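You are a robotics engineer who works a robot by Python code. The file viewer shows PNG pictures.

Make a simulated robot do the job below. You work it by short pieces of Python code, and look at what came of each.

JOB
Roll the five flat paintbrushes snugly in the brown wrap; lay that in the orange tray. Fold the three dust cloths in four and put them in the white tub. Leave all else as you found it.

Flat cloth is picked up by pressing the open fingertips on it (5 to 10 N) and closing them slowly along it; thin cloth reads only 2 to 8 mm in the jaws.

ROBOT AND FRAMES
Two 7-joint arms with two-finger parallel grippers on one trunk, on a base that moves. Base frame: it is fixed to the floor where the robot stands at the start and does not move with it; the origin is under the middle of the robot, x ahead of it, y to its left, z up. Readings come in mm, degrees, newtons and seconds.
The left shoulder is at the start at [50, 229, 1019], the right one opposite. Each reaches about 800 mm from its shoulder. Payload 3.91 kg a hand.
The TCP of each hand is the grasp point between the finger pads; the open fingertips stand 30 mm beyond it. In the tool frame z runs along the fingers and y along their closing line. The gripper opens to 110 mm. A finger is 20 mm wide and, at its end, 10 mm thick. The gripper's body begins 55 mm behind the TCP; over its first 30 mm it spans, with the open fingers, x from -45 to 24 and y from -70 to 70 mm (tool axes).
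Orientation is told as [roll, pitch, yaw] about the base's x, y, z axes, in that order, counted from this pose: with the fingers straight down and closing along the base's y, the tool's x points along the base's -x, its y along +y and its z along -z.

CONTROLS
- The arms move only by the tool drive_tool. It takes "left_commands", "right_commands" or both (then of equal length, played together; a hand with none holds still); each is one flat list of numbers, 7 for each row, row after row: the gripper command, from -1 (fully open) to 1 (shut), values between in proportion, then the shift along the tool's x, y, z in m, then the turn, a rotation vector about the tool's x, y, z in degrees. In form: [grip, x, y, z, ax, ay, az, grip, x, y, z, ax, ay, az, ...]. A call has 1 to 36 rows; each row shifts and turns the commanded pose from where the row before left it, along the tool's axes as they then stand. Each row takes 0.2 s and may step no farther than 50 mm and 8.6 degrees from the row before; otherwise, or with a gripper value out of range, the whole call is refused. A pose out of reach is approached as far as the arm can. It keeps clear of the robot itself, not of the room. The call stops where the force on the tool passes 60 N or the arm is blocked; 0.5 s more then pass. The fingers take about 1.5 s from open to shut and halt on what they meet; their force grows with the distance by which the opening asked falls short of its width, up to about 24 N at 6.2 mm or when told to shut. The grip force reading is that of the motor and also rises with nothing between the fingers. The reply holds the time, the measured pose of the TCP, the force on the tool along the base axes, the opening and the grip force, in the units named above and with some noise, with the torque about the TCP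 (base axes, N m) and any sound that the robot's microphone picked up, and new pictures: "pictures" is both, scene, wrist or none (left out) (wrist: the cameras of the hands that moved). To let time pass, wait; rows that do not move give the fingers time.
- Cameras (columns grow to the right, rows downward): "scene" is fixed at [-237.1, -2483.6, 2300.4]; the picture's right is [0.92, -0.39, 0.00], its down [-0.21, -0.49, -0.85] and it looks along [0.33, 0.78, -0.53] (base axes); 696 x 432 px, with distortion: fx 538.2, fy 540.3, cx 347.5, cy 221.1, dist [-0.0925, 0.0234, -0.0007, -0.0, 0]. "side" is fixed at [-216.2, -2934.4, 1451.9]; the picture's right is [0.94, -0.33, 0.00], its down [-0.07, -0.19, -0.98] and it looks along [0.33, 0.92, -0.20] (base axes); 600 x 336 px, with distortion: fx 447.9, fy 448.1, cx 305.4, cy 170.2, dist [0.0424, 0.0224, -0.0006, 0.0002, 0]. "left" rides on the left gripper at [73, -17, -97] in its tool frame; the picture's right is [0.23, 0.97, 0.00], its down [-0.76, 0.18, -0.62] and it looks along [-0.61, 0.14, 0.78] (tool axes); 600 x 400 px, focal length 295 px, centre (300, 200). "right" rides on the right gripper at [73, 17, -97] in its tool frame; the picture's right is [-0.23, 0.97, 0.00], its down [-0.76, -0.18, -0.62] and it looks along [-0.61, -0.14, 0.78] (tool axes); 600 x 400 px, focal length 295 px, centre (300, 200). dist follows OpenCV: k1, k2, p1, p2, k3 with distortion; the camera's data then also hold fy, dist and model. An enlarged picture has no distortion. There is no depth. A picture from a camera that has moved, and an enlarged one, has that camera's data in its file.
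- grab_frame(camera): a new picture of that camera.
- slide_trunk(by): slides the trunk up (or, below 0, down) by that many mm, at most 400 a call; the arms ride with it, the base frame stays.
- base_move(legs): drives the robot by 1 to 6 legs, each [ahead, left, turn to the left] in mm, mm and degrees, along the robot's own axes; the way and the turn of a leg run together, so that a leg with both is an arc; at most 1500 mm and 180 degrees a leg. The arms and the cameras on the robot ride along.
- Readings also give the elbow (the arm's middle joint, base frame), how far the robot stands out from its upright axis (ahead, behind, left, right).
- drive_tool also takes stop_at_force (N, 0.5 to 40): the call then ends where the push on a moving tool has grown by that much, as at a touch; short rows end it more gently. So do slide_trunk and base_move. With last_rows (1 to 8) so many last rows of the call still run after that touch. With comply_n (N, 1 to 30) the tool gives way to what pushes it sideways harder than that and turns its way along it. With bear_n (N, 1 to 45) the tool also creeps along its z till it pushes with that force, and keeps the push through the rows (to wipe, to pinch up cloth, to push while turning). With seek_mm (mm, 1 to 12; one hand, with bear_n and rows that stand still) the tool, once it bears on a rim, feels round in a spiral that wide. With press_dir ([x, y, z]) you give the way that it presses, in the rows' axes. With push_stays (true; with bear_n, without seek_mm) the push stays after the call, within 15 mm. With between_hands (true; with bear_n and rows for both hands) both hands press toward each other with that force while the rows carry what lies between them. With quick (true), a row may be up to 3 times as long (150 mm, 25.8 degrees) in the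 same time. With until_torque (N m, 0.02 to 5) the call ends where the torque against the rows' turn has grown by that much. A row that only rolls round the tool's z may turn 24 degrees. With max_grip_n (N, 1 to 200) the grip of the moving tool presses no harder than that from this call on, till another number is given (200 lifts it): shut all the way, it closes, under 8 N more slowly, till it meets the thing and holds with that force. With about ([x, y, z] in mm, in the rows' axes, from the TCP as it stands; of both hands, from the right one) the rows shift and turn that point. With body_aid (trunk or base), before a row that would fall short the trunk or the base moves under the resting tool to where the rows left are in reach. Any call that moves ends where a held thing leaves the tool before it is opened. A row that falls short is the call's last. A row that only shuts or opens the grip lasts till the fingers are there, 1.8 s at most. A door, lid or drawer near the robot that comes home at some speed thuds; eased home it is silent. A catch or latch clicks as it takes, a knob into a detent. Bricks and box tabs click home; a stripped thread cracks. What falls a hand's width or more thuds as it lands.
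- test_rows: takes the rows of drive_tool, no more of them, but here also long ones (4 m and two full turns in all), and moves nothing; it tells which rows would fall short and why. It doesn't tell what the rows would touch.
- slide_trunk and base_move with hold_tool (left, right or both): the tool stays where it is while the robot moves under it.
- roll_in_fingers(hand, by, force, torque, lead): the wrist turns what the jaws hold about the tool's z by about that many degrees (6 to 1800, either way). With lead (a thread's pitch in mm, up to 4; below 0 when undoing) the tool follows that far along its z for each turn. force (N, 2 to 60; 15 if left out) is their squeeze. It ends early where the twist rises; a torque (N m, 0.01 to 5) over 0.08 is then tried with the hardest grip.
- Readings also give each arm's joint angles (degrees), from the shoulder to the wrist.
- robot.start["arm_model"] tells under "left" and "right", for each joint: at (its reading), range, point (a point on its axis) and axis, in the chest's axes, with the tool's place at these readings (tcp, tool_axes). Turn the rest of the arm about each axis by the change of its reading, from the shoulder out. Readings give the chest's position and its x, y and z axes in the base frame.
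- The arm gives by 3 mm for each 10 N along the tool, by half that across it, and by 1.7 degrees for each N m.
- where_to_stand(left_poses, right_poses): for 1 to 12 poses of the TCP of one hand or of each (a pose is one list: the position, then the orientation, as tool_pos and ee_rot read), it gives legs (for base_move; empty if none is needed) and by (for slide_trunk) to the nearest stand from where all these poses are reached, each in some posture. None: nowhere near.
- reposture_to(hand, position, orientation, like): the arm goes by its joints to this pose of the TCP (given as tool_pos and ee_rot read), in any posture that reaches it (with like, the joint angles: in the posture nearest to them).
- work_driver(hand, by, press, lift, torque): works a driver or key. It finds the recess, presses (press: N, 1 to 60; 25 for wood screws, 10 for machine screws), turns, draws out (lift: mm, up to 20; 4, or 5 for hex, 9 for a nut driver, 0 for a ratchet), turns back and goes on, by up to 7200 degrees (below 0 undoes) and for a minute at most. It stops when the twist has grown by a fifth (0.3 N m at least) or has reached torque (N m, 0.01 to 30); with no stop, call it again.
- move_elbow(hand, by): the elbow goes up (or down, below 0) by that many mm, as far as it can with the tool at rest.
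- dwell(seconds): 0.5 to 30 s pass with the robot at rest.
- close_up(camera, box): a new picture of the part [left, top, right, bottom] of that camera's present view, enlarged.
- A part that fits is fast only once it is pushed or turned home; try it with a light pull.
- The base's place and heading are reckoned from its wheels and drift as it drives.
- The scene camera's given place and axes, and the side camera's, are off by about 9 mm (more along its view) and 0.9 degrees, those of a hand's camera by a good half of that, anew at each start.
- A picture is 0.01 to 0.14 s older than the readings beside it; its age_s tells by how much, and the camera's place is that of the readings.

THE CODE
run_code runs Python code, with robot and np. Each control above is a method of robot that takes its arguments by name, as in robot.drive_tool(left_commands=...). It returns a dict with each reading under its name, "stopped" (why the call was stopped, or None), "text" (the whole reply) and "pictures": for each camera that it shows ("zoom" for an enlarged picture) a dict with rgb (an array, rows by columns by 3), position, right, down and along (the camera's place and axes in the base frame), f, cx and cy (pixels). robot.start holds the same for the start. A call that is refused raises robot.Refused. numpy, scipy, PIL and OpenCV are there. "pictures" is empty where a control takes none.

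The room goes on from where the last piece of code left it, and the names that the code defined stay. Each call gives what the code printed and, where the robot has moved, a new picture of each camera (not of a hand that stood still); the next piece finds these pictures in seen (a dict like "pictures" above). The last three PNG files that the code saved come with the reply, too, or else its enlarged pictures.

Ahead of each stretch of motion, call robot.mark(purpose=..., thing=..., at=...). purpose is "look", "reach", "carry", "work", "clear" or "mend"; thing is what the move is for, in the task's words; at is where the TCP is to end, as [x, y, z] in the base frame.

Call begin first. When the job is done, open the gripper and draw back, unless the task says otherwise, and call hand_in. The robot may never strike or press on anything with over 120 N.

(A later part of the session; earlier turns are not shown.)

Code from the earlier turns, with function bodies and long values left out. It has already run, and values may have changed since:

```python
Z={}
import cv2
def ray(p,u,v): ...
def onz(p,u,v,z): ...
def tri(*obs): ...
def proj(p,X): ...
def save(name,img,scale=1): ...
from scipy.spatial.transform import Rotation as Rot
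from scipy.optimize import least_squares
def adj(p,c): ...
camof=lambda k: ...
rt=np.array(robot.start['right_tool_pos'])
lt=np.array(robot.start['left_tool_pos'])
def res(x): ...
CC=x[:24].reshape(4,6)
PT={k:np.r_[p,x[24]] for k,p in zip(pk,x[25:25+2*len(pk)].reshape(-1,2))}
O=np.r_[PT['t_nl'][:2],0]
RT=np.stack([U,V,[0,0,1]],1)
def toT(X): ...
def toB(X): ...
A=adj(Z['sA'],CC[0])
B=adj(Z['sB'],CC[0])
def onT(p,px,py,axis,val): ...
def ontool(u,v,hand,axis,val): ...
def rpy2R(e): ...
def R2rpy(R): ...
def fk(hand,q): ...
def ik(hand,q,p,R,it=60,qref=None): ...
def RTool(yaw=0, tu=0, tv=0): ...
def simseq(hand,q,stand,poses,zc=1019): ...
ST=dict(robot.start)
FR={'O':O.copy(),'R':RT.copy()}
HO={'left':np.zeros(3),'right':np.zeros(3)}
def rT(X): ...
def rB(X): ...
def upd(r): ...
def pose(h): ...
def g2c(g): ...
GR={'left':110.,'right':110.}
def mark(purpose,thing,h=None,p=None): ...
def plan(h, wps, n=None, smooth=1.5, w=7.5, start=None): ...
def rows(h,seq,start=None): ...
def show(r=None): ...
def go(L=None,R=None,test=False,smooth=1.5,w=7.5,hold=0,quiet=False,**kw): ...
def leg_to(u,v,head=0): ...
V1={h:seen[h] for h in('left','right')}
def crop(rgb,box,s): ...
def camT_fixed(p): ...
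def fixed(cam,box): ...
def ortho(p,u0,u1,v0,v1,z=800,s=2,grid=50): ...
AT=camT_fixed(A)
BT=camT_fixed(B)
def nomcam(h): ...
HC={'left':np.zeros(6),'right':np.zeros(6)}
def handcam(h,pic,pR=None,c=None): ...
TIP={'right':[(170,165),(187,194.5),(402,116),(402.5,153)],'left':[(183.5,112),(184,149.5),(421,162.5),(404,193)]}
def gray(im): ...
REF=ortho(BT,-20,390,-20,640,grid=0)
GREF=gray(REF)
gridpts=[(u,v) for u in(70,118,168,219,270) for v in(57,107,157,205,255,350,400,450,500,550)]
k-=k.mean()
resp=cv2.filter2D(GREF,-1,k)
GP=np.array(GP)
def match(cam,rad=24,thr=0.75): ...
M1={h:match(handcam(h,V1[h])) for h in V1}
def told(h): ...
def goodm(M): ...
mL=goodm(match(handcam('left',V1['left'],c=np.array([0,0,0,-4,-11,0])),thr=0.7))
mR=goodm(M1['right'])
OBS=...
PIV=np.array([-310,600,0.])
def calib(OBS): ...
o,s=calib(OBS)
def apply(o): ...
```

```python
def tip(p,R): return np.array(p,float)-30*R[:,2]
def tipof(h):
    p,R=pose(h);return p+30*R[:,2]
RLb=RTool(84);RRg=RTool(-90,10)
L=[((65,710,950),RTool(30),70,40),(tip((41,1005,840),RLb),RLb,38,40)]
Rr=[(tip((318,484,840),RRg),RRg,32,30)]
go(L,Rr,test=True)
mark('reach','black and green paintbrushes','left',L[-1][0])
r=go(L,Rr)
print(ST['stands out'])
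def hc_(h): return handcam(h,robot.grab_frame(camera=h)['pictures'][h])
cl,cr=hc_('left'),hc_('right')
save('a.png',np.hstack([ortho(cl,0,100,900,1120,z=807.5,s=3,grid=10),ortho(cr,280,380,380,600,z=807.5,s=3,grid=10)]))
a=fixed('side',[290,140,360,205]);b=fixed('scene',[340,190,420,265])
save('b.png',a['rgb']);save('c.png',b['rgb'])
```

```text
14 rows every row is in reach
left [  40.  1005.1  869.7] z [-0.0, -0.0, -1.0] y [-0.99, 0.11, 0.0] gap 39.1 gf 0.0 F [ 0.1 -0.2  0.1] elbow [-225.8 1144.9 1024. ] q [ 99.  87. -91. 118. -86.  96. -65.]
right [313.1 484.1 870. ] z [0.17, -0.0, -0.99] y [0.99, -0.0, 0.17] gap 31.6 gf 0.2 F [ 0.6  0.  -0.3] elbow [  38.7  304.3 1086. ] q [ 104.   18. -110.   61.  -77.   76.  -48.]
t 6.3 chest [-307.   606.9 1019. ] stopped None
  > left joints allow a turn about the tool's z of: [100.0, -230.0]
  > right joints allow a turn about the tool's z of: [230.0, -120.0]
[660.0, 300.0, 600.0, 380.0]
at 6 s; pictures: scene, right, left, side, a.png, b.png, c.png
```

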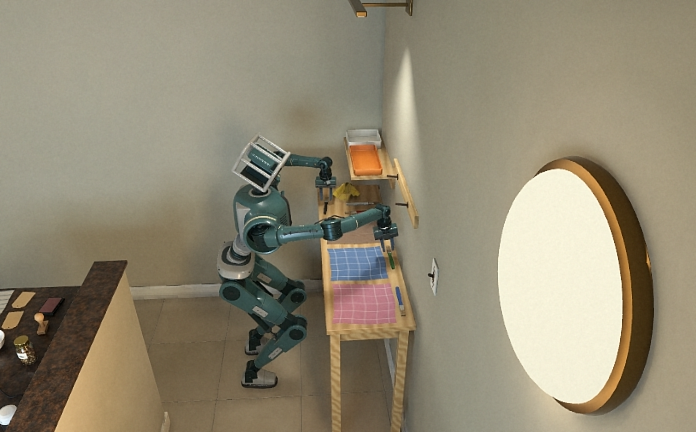

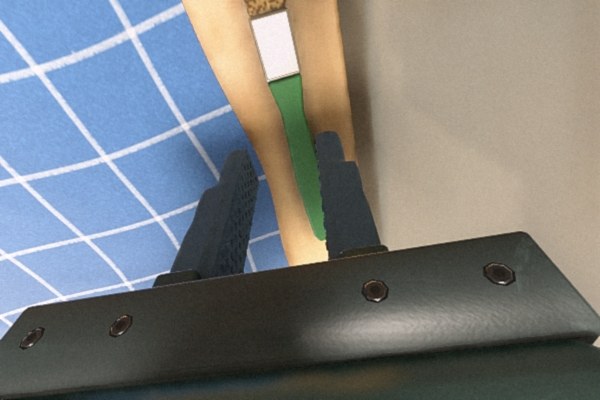

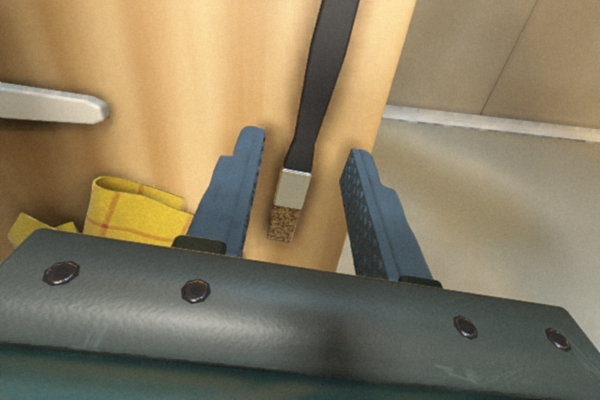

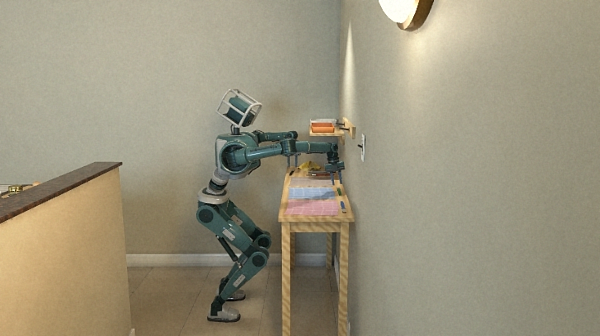

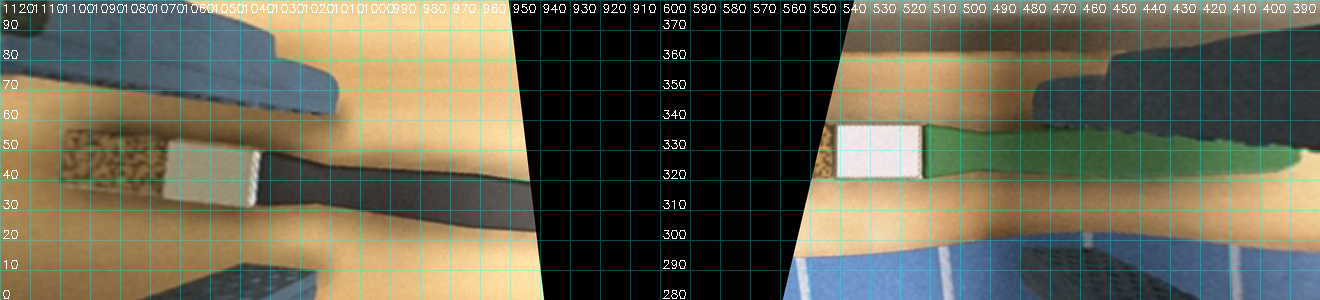

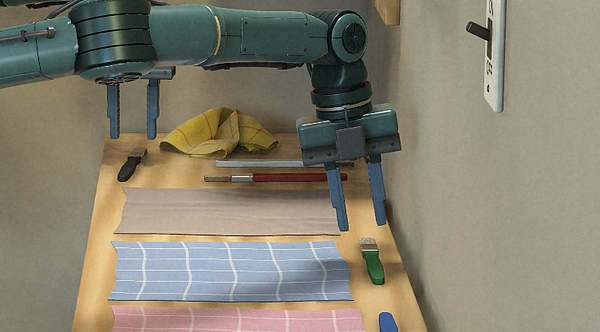

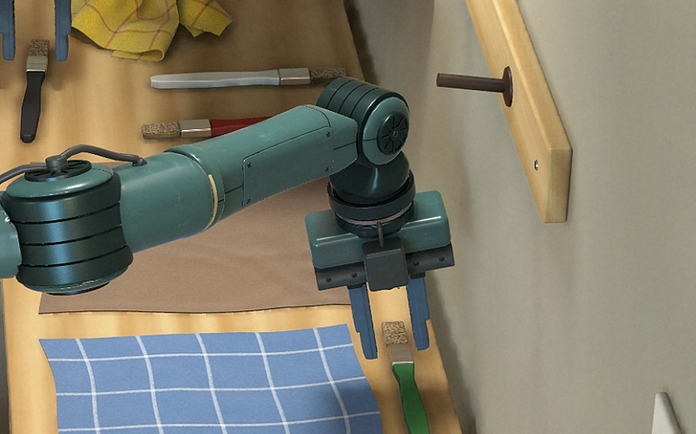

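```python
RRg=RTool(-90,9)
mark('reach','black and green paintbrushes','left',tip((37,1007,801),RLb))
r=go([(tip((37,1007,810),RLb),RLb,34,15)],[(tip((330,483,820),RRg),RRg,30,12),(tip((330,483,813),RRg),RRg,30,12)],quiet=True)
r=go(L=[(tip((37,1007,794),RLb),RLb,34,2.5)],stop_at_force=2.5,smooth=0.5,quiet=True);print(tipof('left'),r['stopped'],ST['left_contact_force'])
mark('reach','green paintbrush','right',tip((330,483,804),RRg))
r=go(R=[(tip((330,483,798),RRg),RRg,30,2.5)],stop_at_force=2.5,smooth=0.5);print(tipof('right'),ST['stands out'])
```

```text
[  37.3 1007.4  799.8] stopped in row 6 (left hand): the force on the tool changed by as much as was asked; the commanded pose now lies on the row's line, as far along as the tool got [0.0, -0.1, 0.2]
left [  37.1 1007.4  829.8] z [0.01, 0.0, -1.0] y [-0.99, 0.1, -0.01] gap 35.0 gf 0.1 F [ 0.1 -0.2  0.1] elbow [-232.3 1146.  1018.9] q [ 94.  88. -94. 119. -90.  90. -66.]
right [325.1 483.3 831.4] z [0.16, -0.0, -0.99] y [0.99, -0.0, 0.16] gap 31.6 gf 0.1 F [ 1.  -0.2  0.7] elbow [  46.3  316.4 1061.9] q [ 100.   16. -110.   56.  -78.   73.  -51.]
t 11.3 chest [-306.9  606.9 1019. ] stopped stopped in row 7 (right hand): the force on the tool changed by as much as was asked; the commanded pose now lies on the row's line, as far along as the tool got
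  > right joints allow a turn about the tool's z of: [230.0, -120.0]
  > stopped in row 7 (right hand): the force on the tool changed by as much as was asked; the commanded pose now lies on the row's line, as far along as the tool got
[329.9 483.3 801.8] [680.0, 300.0, 600.0, 370.0]
at 11 s; pictures: scene, right, left, side
```

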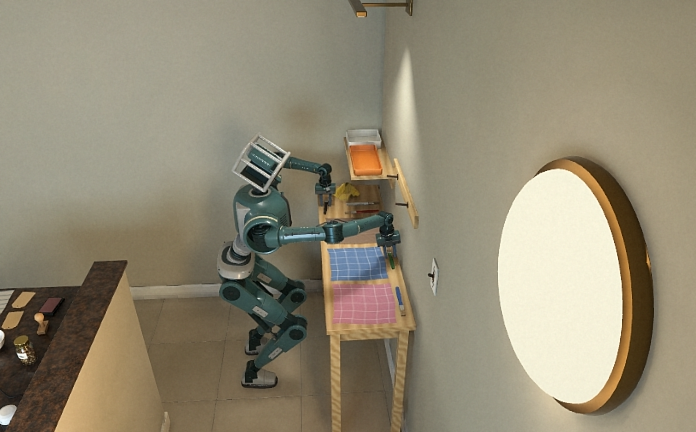

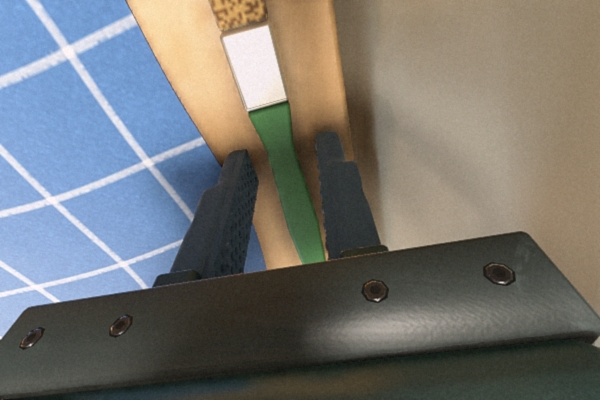

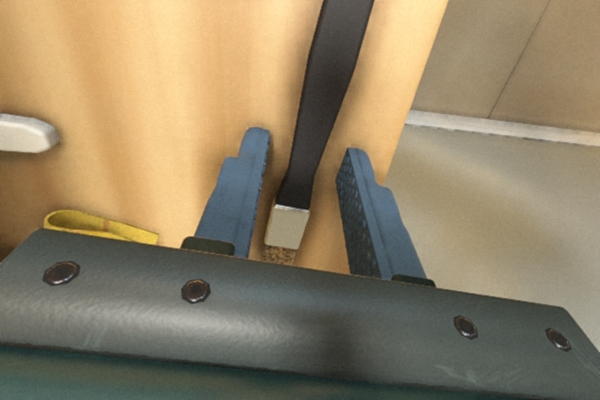

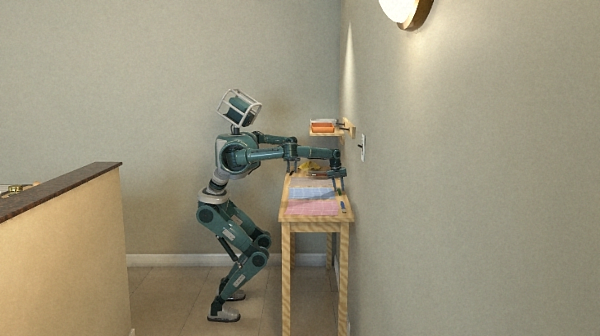

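```python
def grip(L=None,R=None,n=1,**kw):
    a={}
    for h,g in(('left',L),('right',R)):
        if g is not None:a[h+'_commands']=[g2c(g),0,0,0,0,0,0]*n;GR[h]=g
    return upd(robot.drive_tool(**a,**kw))
mark('reach','black and green paintbrushes','left')
r=grip(0,0,max_grip_n=15);show()
if min(ST['left_finger_gap'],ST['right_finger_gap'])>10:
    RLp=RTool(90)
    L=[(tip((40,1000,830),RLb),None,0,20),(tip((147,746,850),RLp),RLp,0,40)]
    Rr=[(tip((325,483,830),RRg),None,0,20),(tip((240,470,860),RRg),None,0,30)]
    mark('carry','black paintbrush','left',L[-1][0])
    r=go(L,Rr)
    cl=hc_('left');save('a.png',ortho(cl,0,330,600,900,z=800,s=2.5))
    a=fixed('side',[285,150,355,200]);b=fixed('scene',[315,190,395,255])
    save('b.png',a['rgb']);save('c.png',b['rgb'])
```

```text
left [  37.2 1007.4  829.8] z [0.01, 0.0, -1.0] y [-0.99, 0.11, -0.01] gap 18.0 gf 13.0 F [ 0.  -0.1  0.1] elbow [-232.3 1145.9 1020. ] q [ 94.  88. -94. 119. -90.  90. -66.]
right [325.1 483.3 831.5] z [0.16, -0.0, -0.99] y [0.99, -0.0, 0.16] gap 18.3 gf 13.5 F [0.5 0.3 0.2] elbow [  46.3  316.4 1061.9] q [ 100.   16. -110.   56.  -78.   73.  -51.]
t 12.5 chest [-306.9  606.9 1019. ] stopped None
left [132.8 779.9 875.3] z [-0.01, 0.0, -1.0] y [-1.0, 0.01, 0.01] gap 18.0 gf 13.1 F [-0.1 -0.1  0.1] elbow [ -23.8 1037.8 1046.1] q [ 97.  44. -90. 106. -84.  93. -29.]
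right [246.3 470.9 885.2] z [0.15, 0.0, -0.99] y [0.99, -0.0, 0.15] gap 18.3 gf 13.7 F [ 0.5  0.4 -0.6] elbow [  13.8  249.8 1105.9] q [ 110.   28. -110.   83.  -79.   77.  -38.]
t 14.9 chest [-306.7  606.7 1018. ] stopped stopped in row 10 (left hand): the arm was blocked; the commanded pose is now the measured one
  > left joints allow a turn about the tool's z of: [140.0, -200.0]
  > right joints allow a turn about the tool's z of: [220.0, -130.0]
  > the left wrist leant on something, up to 16 N
  > stops so far: 1
  > stopped in row 10 (left hand): the arm was blocked; the commanded pose is now the measured one
at 15 s; pictures: scene, right, left, side, a.png, b.png, c.png
```

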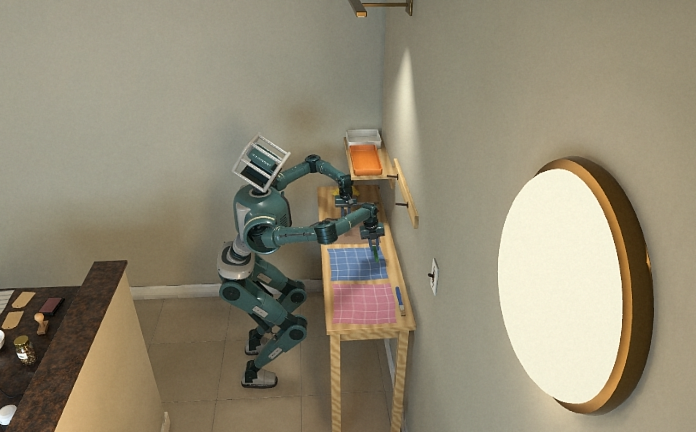

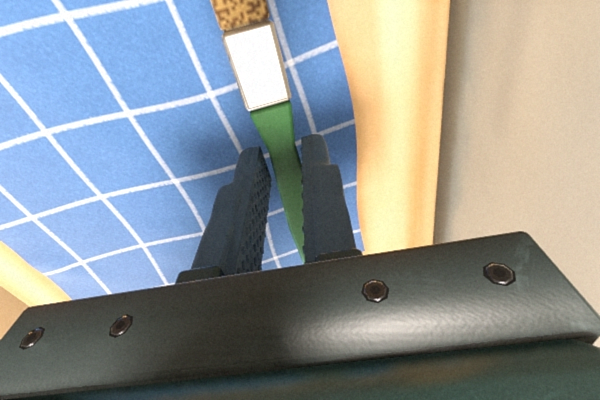

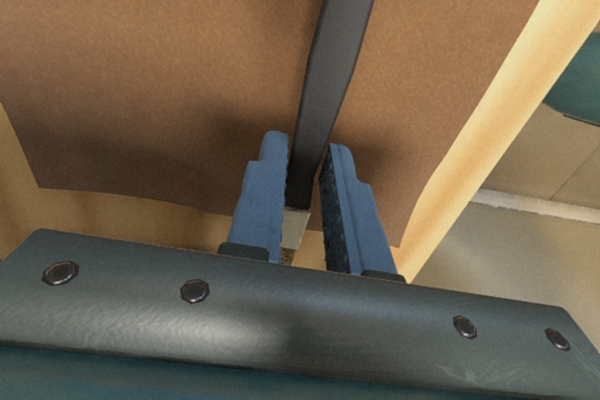

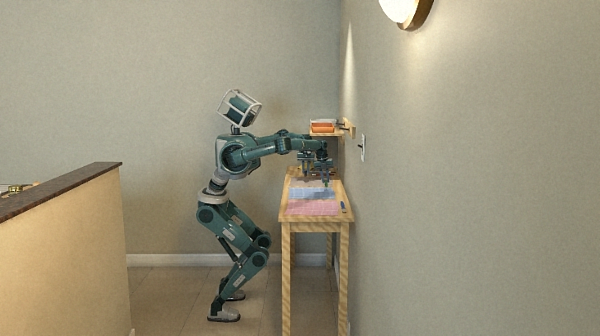

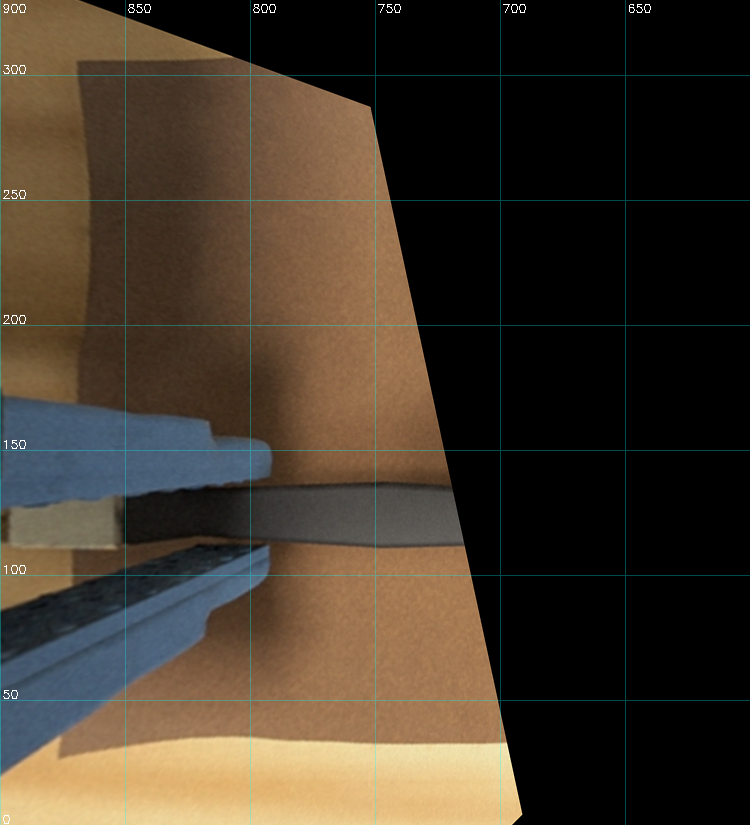

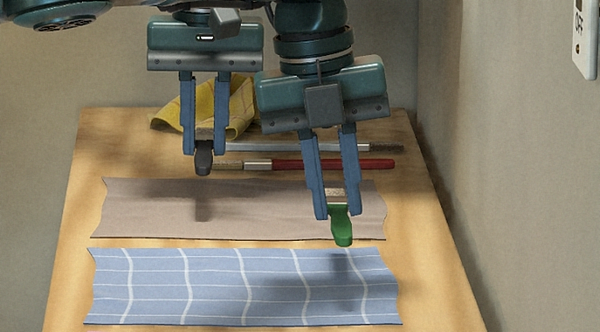

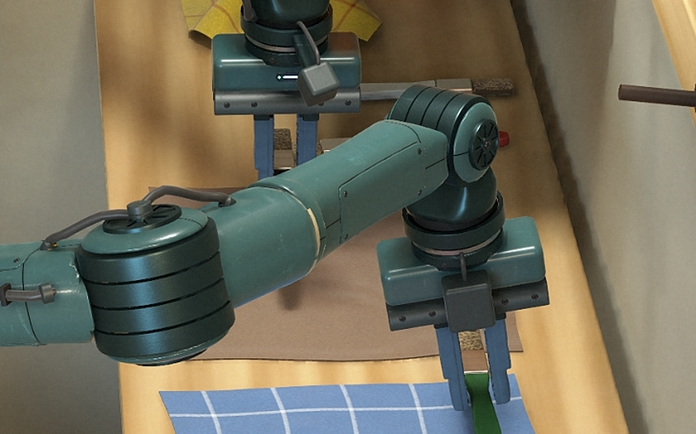

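```python
BOX={'shelf':((159,734,1093),(380,1243,1110)),'brk':((361,740,1032),(380,1240,1094)),'wall':((379,-500,0),(500,1500,2500)),'side':((-1500,1250,0),(500,1400,2500)),
'table':((0,0,775),(365,1243,799)),'rail':((362,185,1150),(380,725,1222)),'peg1':((308,580,1180),(380,594,1194)),'peg2':((308,317,1180),(380,331,1194)),
'trayF':((174,750,1110),(179,1046,1145)),'trayB':((309,750,1110),(314,1046,1145)),'trayR':((174,749,1110),(314,754,1145)),'trayL':((174,1041,1110),(314,1046,1145)),
'tubF':((171,1066,1110),(176,1235,1157)),'tubB':((347,1066,1110),(352,1235,1157)),'tubR':((171,1066,1110),(352,1071,1157)),'tubL':((171,1230,1110),(352,1235,1157))}
def chest():
    return rT(ST['chest position']),FR['R'].T@np.array(ST['chest axes']).T
def grid3(xs,ys,zs): return np.array(np.meshgrid(xs,ys,zs)).reshape(3,-1).T
def armpts(h,q,p,R,g):
    c,M=chest();P,Rr,pts,axs=fk(h,q);pts=pts@M.T+c+HO[h];axs=axs@M.T;w=p-190*R[:,2]
    a=axs[5];e1=np.cross(a,[0.1,0.2,1]);e1/=np.linalg.norm(e1);e2=np.cross(a,e1);an=np.linspace(0,6.283,20)[:,None]
    out={'wrist':(np.vstack([w+a*t+35*(np.cos(an)*e1+np.sin(an)*e2) for t in(-38,0,38)]),0),
     'fore':(np.linspace(pts[3],w+(pts[3]-w)*0.15,14),38),'elbow':(pts[3][None],62),'upper':(np.linspace(pts[1],pts[3],8),48),
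     'neck':(np.array([p-R[:,2]*t for t in(125,145,165)]),38),
     'body':(p+grid3(np.linspace(-45,24,5),np.linspace(-1,1,7)*max(58,g/2+17),[-55,-85,-112])@R.T,0),
     'cam':((p+R@np.array([80,-17 if h=='left' else 17,-104]))[None],27),
     'fing':(p+grid3([-10,10],[-g/2-11,-g/2,g/2,g/2+11],np.linspace(-55,30,12))@R.T,0)}
    return out
def clear(h,seq,lim=25):
    c,M=chest();q=np.array(ST[h+'_joint angles']);best={};emax=0;allp=[]
    for i,(p,R,g) in enumerate(seq):
        q,e1,e2=ik(h,q,M.T@(p-HO[h]-c),M.T@R,it=25);emax=max(emax,e1);ap=armpts(h,q,p,R,g);allp.append(ap)
        for k,(X,r) in ap.items():
            for b,(lo,hi) in BOX.items():
                if k=='fing' and b=='table':continue
                dd=np.maximum(np.array(lo)-X,X-np.array(hi));d=(np.linalg.norm(np.maximum(dd,0),axis=1)+np.minimum(dd.max(1),0)).min()-r
                if d<best.get((k,b),(lim,))[0]:best[(k,b)]=(round(float(d)),i)
    print(h,'clear',best,'ikerr %.0f'%emax,'q end',np.round(q))
    return min([v[0] for v in best.values()]+[lim]),allp
def chk(L=None,R=None,**kw):
    S=go(L,R,test=True,**kw);o={h:clear(h,S[h]) for h in S}
    if len(S)==2:
        bd=(999,)
        for i,(a,b) in enumerate(zip(o['left'][1],o['right'][1])):
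            for k,(X,r) in a.items():
                for k2,(Y,r2) in b.items():
                    d=np.linalg.norm(X[:,None]-Y[None],axis=2).min()-r-r2
                    if d<bd[0]:bd=(round(float(d)),k,k2,i)
        print('between hands',bd)
    return min(v[0] for v in o.values())
L=[(tip((135,775,828),RLp),RLp,0,15),(tip((155,740,812),RLp),RLp,0,15),(tip((155,740,803),RLp),RLp,0,6)]
chk(L)
a=robot.close_up(camera='scene',box=[325,115,425,190])['pictures']['zoom'];save('a.png',np.hstack([Z['sC']['rgb'],a['rgb']]))
```

```text
8 rows every row is in reach
left clear {('wrist', 'shelf'): (-3, 0), ('wrist', 'trayF'): (15, 0), ('fore', 'shelf'): (21, 0), ('neck', 'shelf'): (24, 0)} ikerr 0 q end [ 92.  36. -93. 100. -88.  89. -27.]
at 15 s; pictures: scene, side, a.png
```

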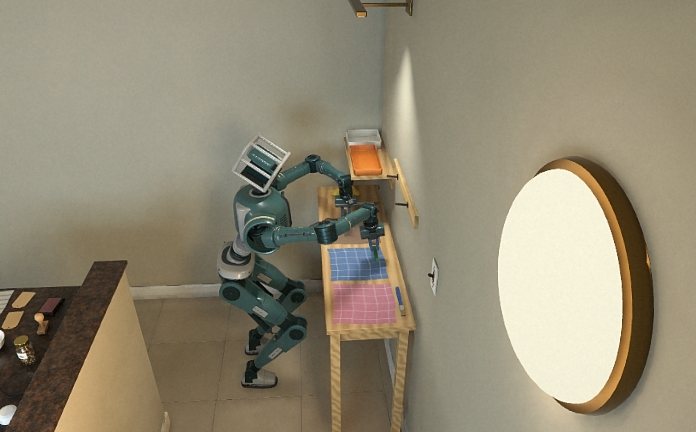

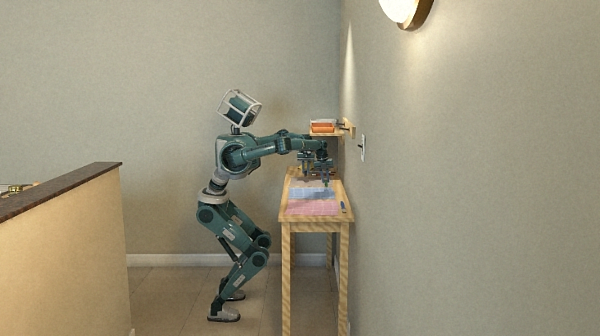

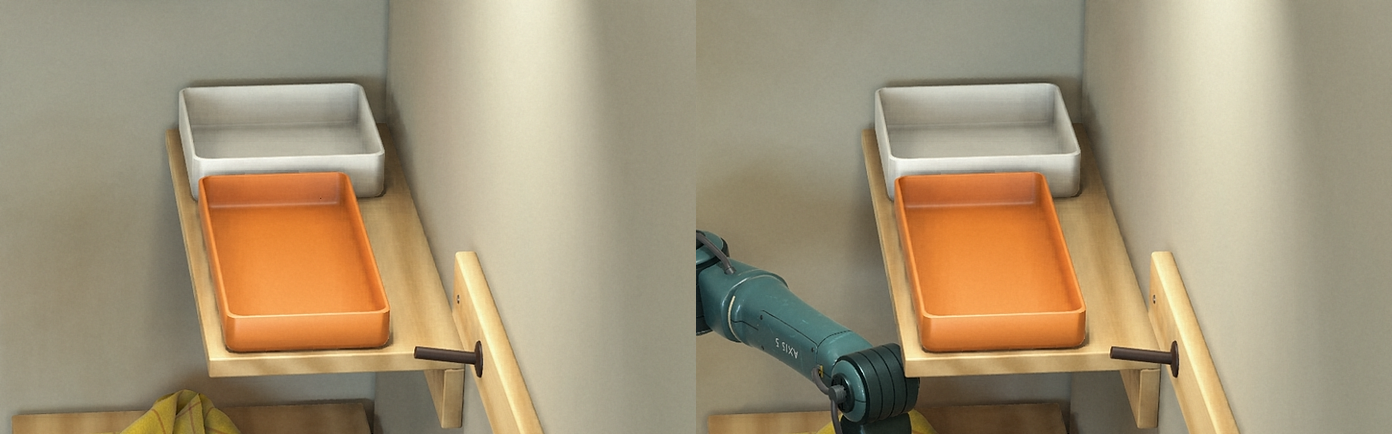

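```python
mark('carry','black paintbrush','left',L[-1][0])
r=go(L,quiet=True);print(r['stopped'],tipof('left'),ST['left_contact_force'])
mark('clear','black paintbrush','left')
r=grip(L=28);show()
RLr=RTool(0,15)
L=[(tip((155,740,820),RLp),RLp,30,12),(tip((195,830,826),RTool(45,10)),RTool(45,10),32,30),(tip((235,921,826),RLr),RLr,34,30)]
Rr=[(tip((150,640,840),RRg),RRg,0,25),(tip((134,715,826),RRg),RRg,0,20)]
chk(L,Rr)
cl=hc_('left');save('a.png',ortho(cl,100,200,640,860,z=809,s=4,grid=10))
```

```text
None [154.6 740.  803.6] [0.1, -0.2, -0.4]
left [154.7 739.9 833.4] z [0.0, 0.0, -1.0] y [-1.0, 0.0, 0.0] gap 27.9 gf 0.1 F [ 0.1 -0.1 -0.1] elbow [   2.8 1002.6 1026.9] q [ 92.  36. -92. 100. -88.  89. -27.]
right [246.  471.  885.9] z [0.15, 0.0, -0.99] y [0.99, -0.0, 0.15] gap 18.3 gf 13.9 F [ 0.3  0.1 -0.2] elbow [  13.   249.2 1106. ] q [ 110.   28. -110.   83.  -79.   77.  -38.]
t 17.4 chest [-307.   606.7 1018. ] stopped None
16 rows every row is in reach
left clear {('wrist', 'shelf'): (11, 8), ('fore', 'shelf'): (20, 15)} ikerr 0 q end [  94.   57.  -93.   94.  -97.   79. -143.]
right clear {} ikerr 0 q end [ 108.   -5. -106.   82.  -78.   75.   -6.]
between hands (29, 'cam', 'cam', 9)
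at 17 s; pictures: scene, left, side, a.png
```

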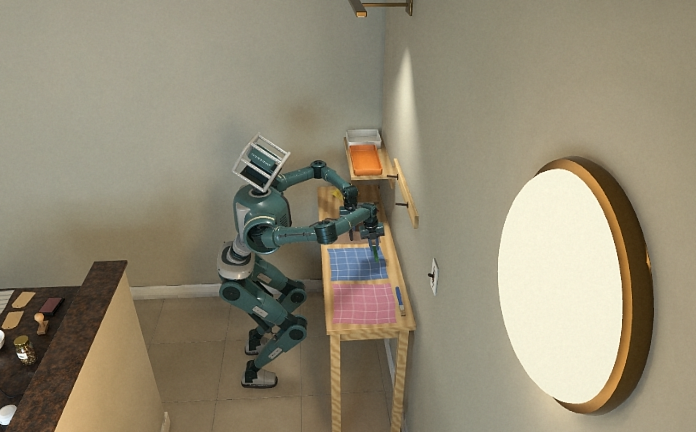

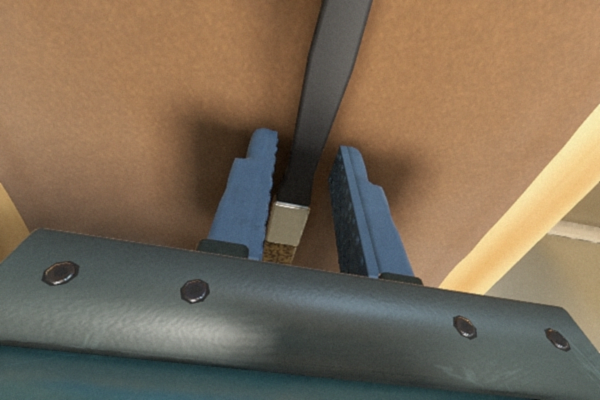

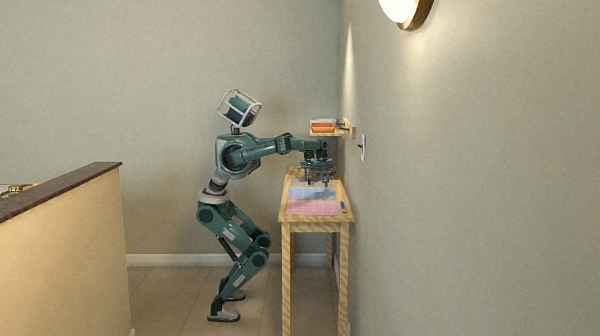

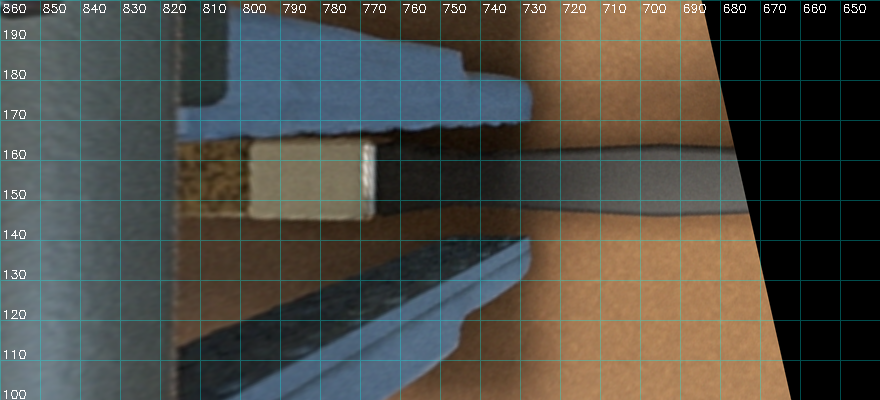

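```python
L=[(tip((155,740,820),RLp),RLp,30,12),(tip((190,830,822),RTool(45,12)),RTool(45,12),32,30),(tip((235,921,824),RLr),RLr,34,30)]
Rr=[(tip((190,530,850),RRg),RRg,0,15),(tip((140,660,832),RRg),RRg,0,30),(tip((134,738,820),RRg),RRg,0,20)]
if chk(L,Rr)>8:
    mark('carry','green paintbrush','right',Rr[-1][0])
    r=go(L,Rr)
    cl,cr=hc_('left'),hc_('right')
    save('a.png',ortho(cr,100,200,620,860,z=809,s=4,grid=10));save('b.png',ortho(cl,130,340,870,1050,z=807.5,s=3,grid=10))
```

```text
16 rows every row is in reach
left clear {('wrist', 'shelf'): (15, 7), ('fore', 'shelf'): (22, 14)} ikerr 0 q end [  95.   57.  -93.   94.  -96.   78. -143.]
right clear {} ikerr 0 q end [ 107.   -9. -106.   76.  -78.   76.   -6.]
between hands (26, 'cam', 'cam', 11)
left [226.2 921.7 852.2] z [0.26, -0.0, -0.97] y [-0.0, 1.0, -0.0] gap 33.8 gf 0.2 F [-0.1  0.1  0. ] elbow [ -76.2 1086.9 1031. ] q [  94.   57.  -93.   94.  -97.   78. -142.]
right [129.  738.3 848.9] z [0.16, 0.0, -0.99] y [0.99, 0.0, 0.16] gap 18.3 gf 13.6 F [ 0.4 -0.3 -0.2] elbow [  36.3  449.2 1098.3] q [ 106.   -9. -106.   77.  -79.   76.   -6.]
t 21.1 chest [-307.1  606.8 1018.9] stopped None
  > left joints allow a turn about the tool's z of: [30.0, -310.0]
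  > right joints allow a turn about the tool's z of: [180.0, -160.0]
  > stops so far: 1
at 21 s; pictures: scene, right, left, side, a.png, b.png
```

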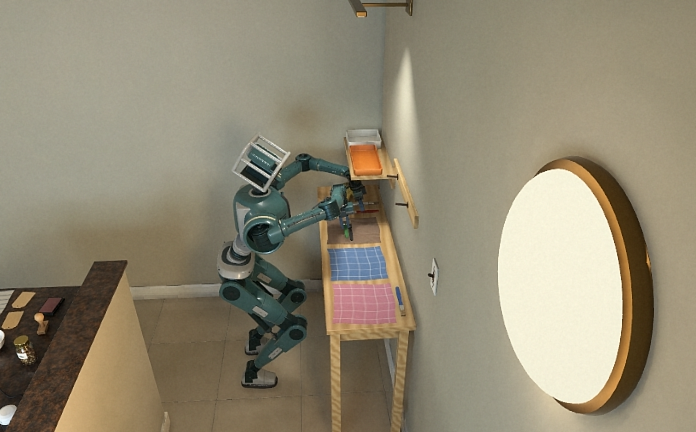

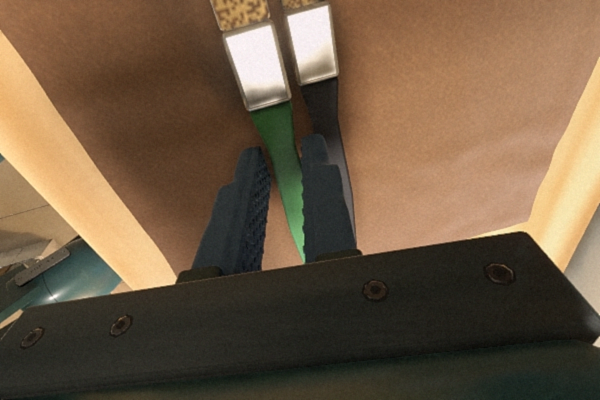

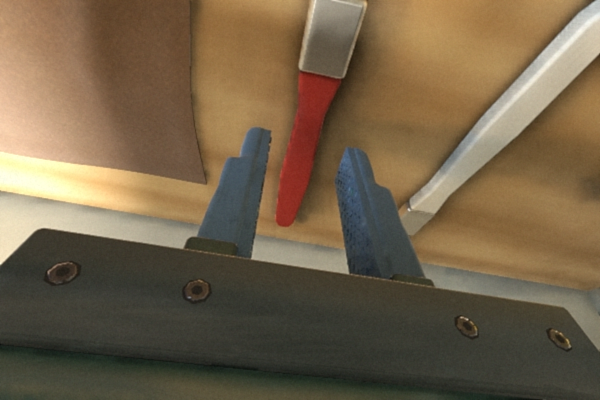

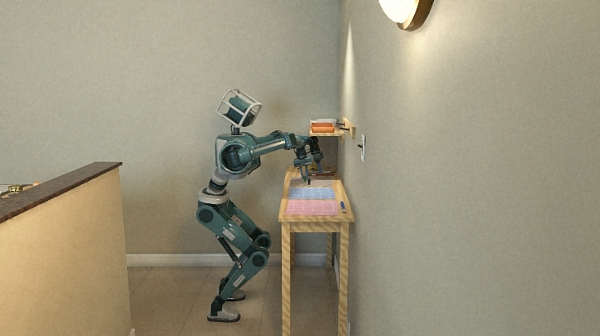

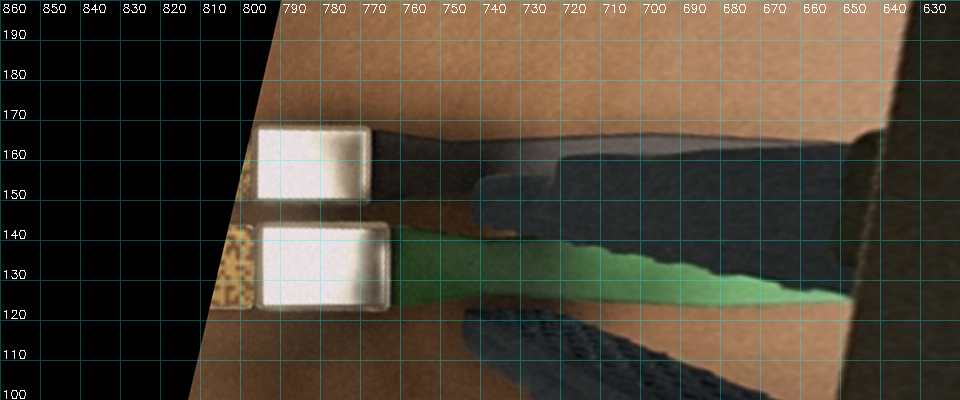

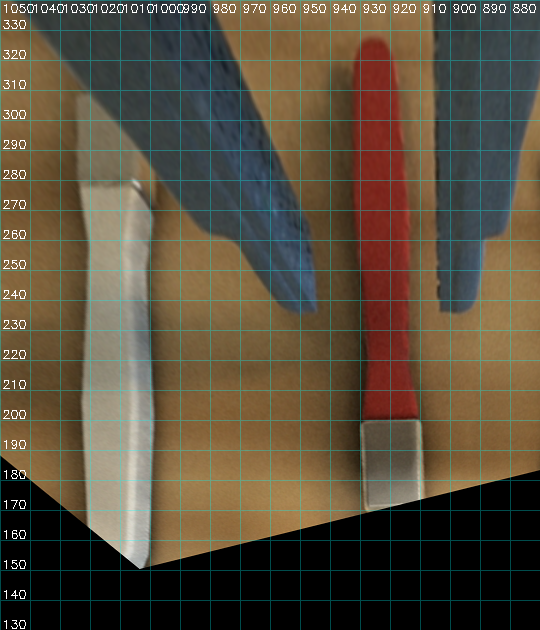

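```python
RRp=RTool(-91,9);RLr=RTool(1.7,15)
L=[(tip((232,925,812),RLr),RLr,32,8),(tip((232,925,803.3),RLr),RLr,32,5)]
Rr=[(tip((137,741,813),RRp),RRp,0,6),(tip((137,741,807.5),RRp),RRp,0,4)]
mark('carry','green paintbrush','right',Rr[-1][0])
r=go(L,Rr,quiet=True);print(r['stopped'],tipof('left'),tipof('right'),ST['left_contact_force'],ST['right_contact_force'])
mark('reach','red paintbrush','left')
r=grip(L=0,R=27);show()
cl,cr=hc_('left'),hc_('right')
save('a.png',ortho(cr,100,200,620,860,z=808,s=4,grid=10))
RRb=RTool(-90.6,8,-6)
RLq=RTool(90,0,15)
Rr=[(tip((137,741,826),RRp),RRp,30,12),(tip((210,500,850),RRb),RRb,30,45),(tip((318,160,835),RRb),RRb,30,45)]
L=[(tip((232,925,822),RLr),RLr,0,8),(tip((215,880,826),RTool(30,12,5)),RTool(30,12,5),0,12),(tip((155,741,826),RLq),RLq,0,20)]
chk(L,Rr)
```

```text
None [232.8 924.4 803. ] [137.6 740.6 808. ] [0.1, -0.1, 0.1] [0.4, -0.3, -0.1]
left [224.9 924.5 831.8] z [0.26, -0.0, -0.97] y [-0.03, 1.0, -0.01] gap 17.7 gf 13.2 F [-0.1 -0.1  0.1] elbow [ -78.1 1089.2 1023.8] q [  92.   58.  -93.   94.  -98.   76. -141.]
right [132.9 740.6 837.6] z [0.16, 0.0, -0.99] y [0.99, -0.01, 0.16] gap 27.3 gf 0.1 F [ 0.5 -0.   0. ] elbow [  37.9  454.  1090.9] q [ 105.  -10. -106.   75.  -80.   75.   -6.]
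t 23.5 chest [-307.1  606.7 1018.9] stopped None
17 rows every row is in reach
left clear {('wrist', 'shelf'): (10, 8), ('fore', 'shelf'): (20, 7)} ikerr 0 q end [ 95.  26. -93.  95. -91. 103. -22.]
right clear {('wrist', 'shelf'): (18, 2), ('body', 'wall'): (15, 16)} ikerr 0 q end [ 103.   42. -114.   46.  -79.   78.  -85.]
between hands (35, 'body', 'cam', 0)
at 24 s; pictures: scene, right, left, side, a.png
```

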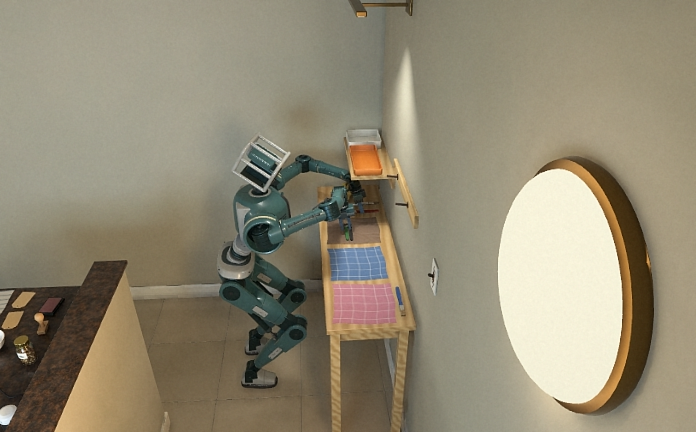

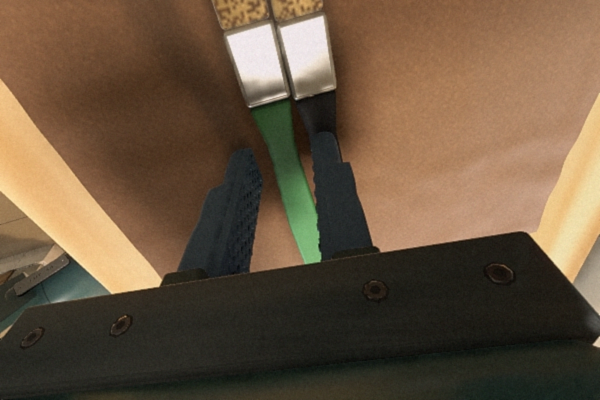

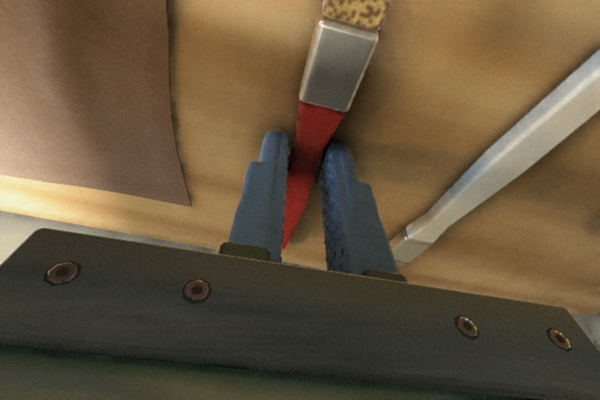

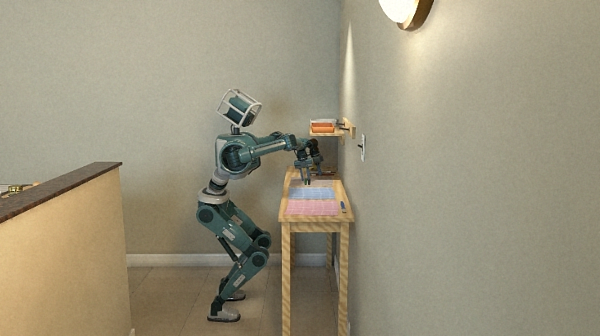

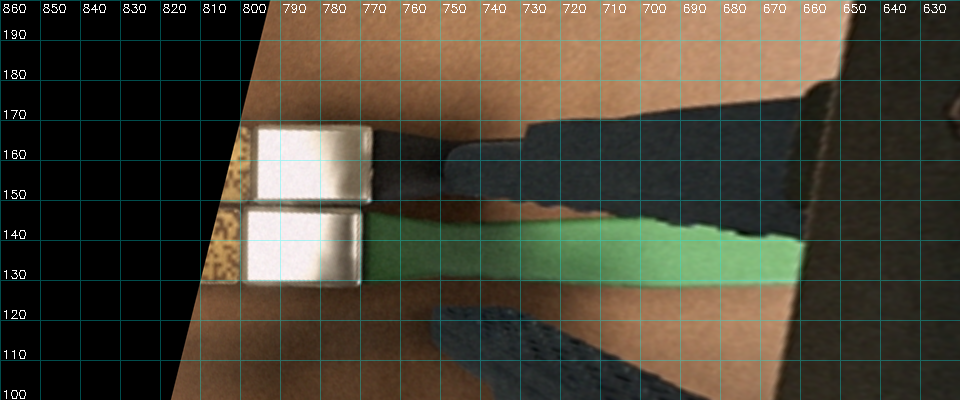

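```python
def yawed(R,a): return Rot.from_euler('z',a,degrees=True).as_matrix()@R
RLq=yawed(RLr,88.3);Rm=yawed(RLr,30)
L=[(tip((232,925,820),RLr),RLr,0,8),(tip((210,880,823),Rm),Rm,0,12),(tip((155,741,823),RLq),RLq,0,20)]
if chk(L,Rr)>8:
    mark('carry','red paintbrush','left',L[-1][0])
    r=go(L,Rr)
    cl,cr=hc_('left'),hc_('right')
    save('a.png',ortho(cl,100,200,620,860,z=809,s=4,grid=10));save('b.png',ortho(cr,270,380,40,280,z=806,s=4,grid=10))
```

```text
17 rows every row is in reach
left clear {('wrist', 'shelf'): (14, 7), ('fore', 'shelf'): (24, 15)} ikerr 0 q end [ 94.  27. -92.  96. -93. 103. -22.]
right clear {('wrist', 'shelf'): (18, 2), ('body', 'wall'): (15, 16)} ikerr 0 q end [ 103.   42. -114.   46.  -79.   78.  -85.]
between hands (35, 'body', 'cam', 0)
left [155.1 732.6 853. ] z [0.01, 0.26, -0.97] y [-1.0, 0.0, -0.01] gap 17.7 gf 13.7 F [ 0.2 -0.  -0.2] elbow [  25.1  958.3 1052.1] q [ 97.  26. -96.  96. -90. 100. -22.]
right [311.6 162.5 866.8] z [0.14, -0.11, -0.98] y [0.99, -0.01, 0.14] gap 30.1 gf 0.1 F [ 0.2  0.3 -0.1] elbow [ -16.8  184.2 1065.9] q [ 103.   42. -113.   48.  -80.   79.  -85.]
t 27.4 chest [-307.2  606.7 1018.8] stopped None
  > left joints allow a turn about the tool's z of: [150.0, -190.0]
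  > right joints allow a turn about the tool's z of: [260.0, -80.0]
  > stops so far: 1
at 27 s; pictures: scene, right, left, side, a.png, b.png
```

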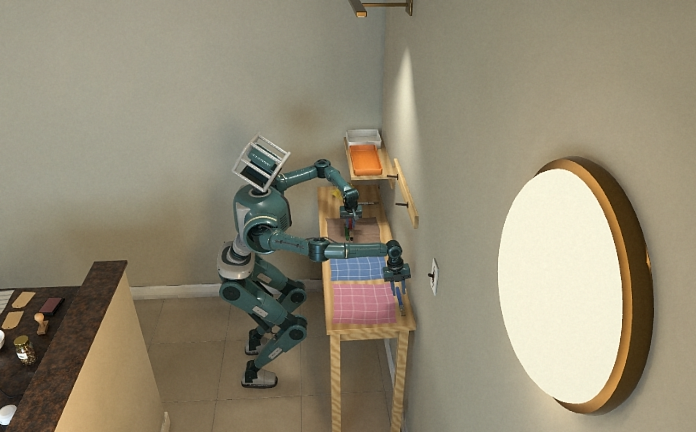

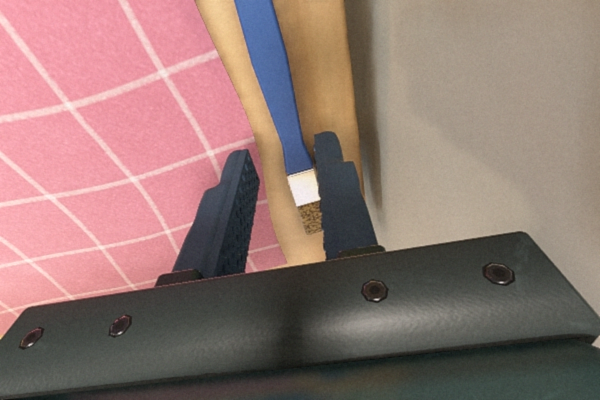

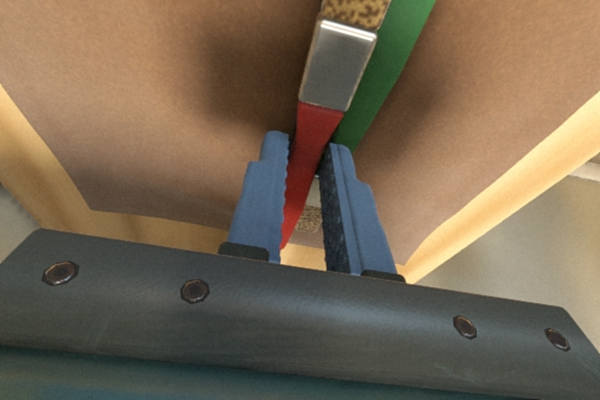

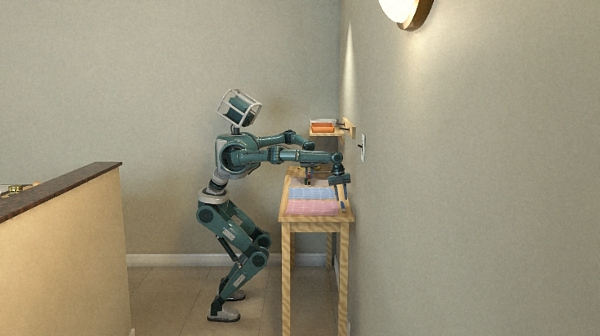

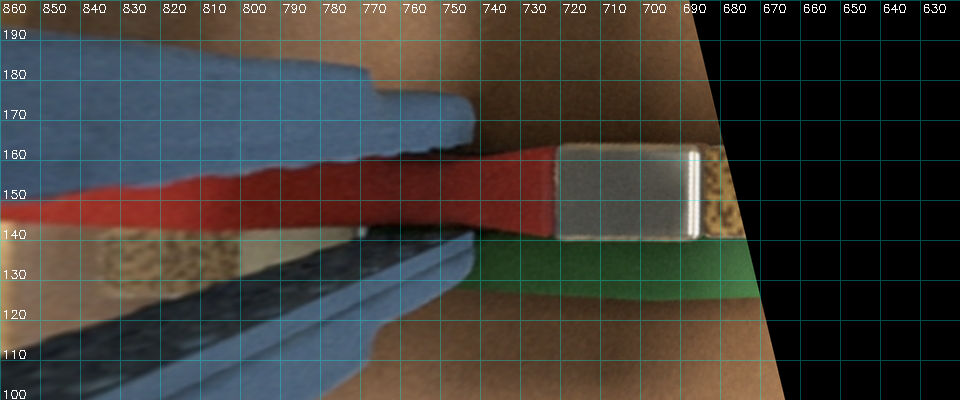

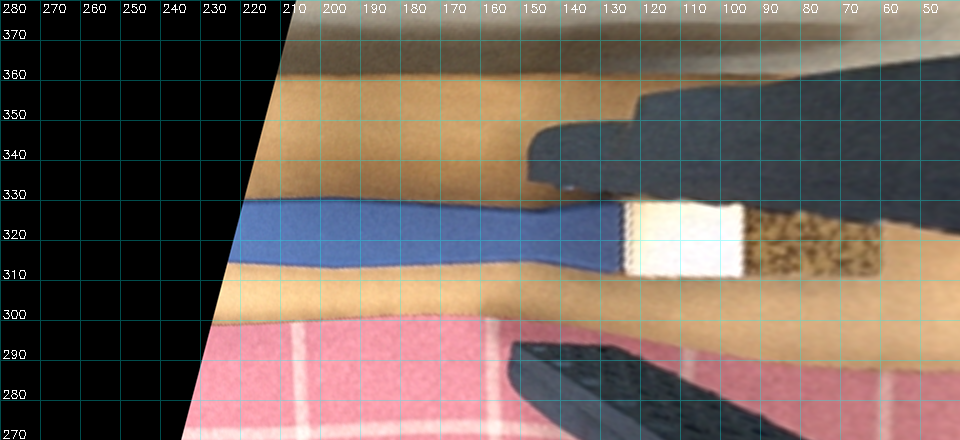

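```python
RRb=RTool(-90.8,5.5,-6)
L=[(tip((155,741,813.5),RLq),RLq,0,3)]
Rr=[(tip((322,142,820),RRb),RRb,27,10),(tip((322.3,142,810),RRb),RRb,27,8)]
if chk(L,Rr)>3:
    mark('carry','red paintbrush','left',L[-1][0])
    r=go(L,Rr,quiet=True);print(r['stopped'],tipof('left'),tipof('right'),ST['left_contact_force'],ST['right_contact_force'])
    mark('reach','blue paintbrush','right',tip((322.3,142,802),RRb))
    r=go(R=[(tip((322.3,142,798),RRb),RRb,27,2.5)],stop_at_force=2.5,smooth=0.5);print(tipof('right'),ST['stands out'])
```

```text
6 rows every row is in reach
left clear {('fore', 'shelf'): (23, 0)} ikerr 0 q end [ 96.  26. -97.  96. -91.  99. -22.]
right clear {('body', 'wall'): (7, 5), ('cam', 'wall'): (24, 5)} ikerr 0 q end [  98.   37. -112.   34.  -78.   80.  -93.]
between hands (352, 'cam', 'cam', 0)
None [154.9 740.6 813.1] [322.1 142.2 809.8] [0.0, 0.0, -0.2] [0.2, -0.1, 0.2]
left [154.7 732.9 842. ] z [0.01, 0.26, -0.97] y [-1.0, -0.01, -0.01] gap 17.7 gf 13.4 F [ 0.  -0.1 -0.1] elbow [  25.1  958.3 1046. ] q [ 96.  26. -97.  96. -91.  99. -21.]
right [319.9 145.5 832.3] z [0.09, -0.11, -0.99] y [1.0, -0.02, 0.1] gap 27.3 gf 0.1 F [0.5 0.1 0.9] elbow [   3.8  208.2 1041.9] q [  97.   37. -112.   34.  -78.   79.  -92.]
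t 30.6 chest [-307.2  606.8 1018.8] stopped stopped in row 6 (right hand): the force on the tool changed by as much as was asked; the commanded pose now lies on the row's line, as far along as the tool got
  > right joints allow a turn about the tool's z of: [260.0, -80.0]
  > stops so far: 1
  > stopped in row 6 (right hand): the force on the tool changed by as much as was asked; the commanded pose now lies on the row's line, as far along as the tool got
[322.7 142.2 802.6] [670.0, 300.0, 410.0, 500.0]
at 31 s; pictures: scene, right, left, side
```

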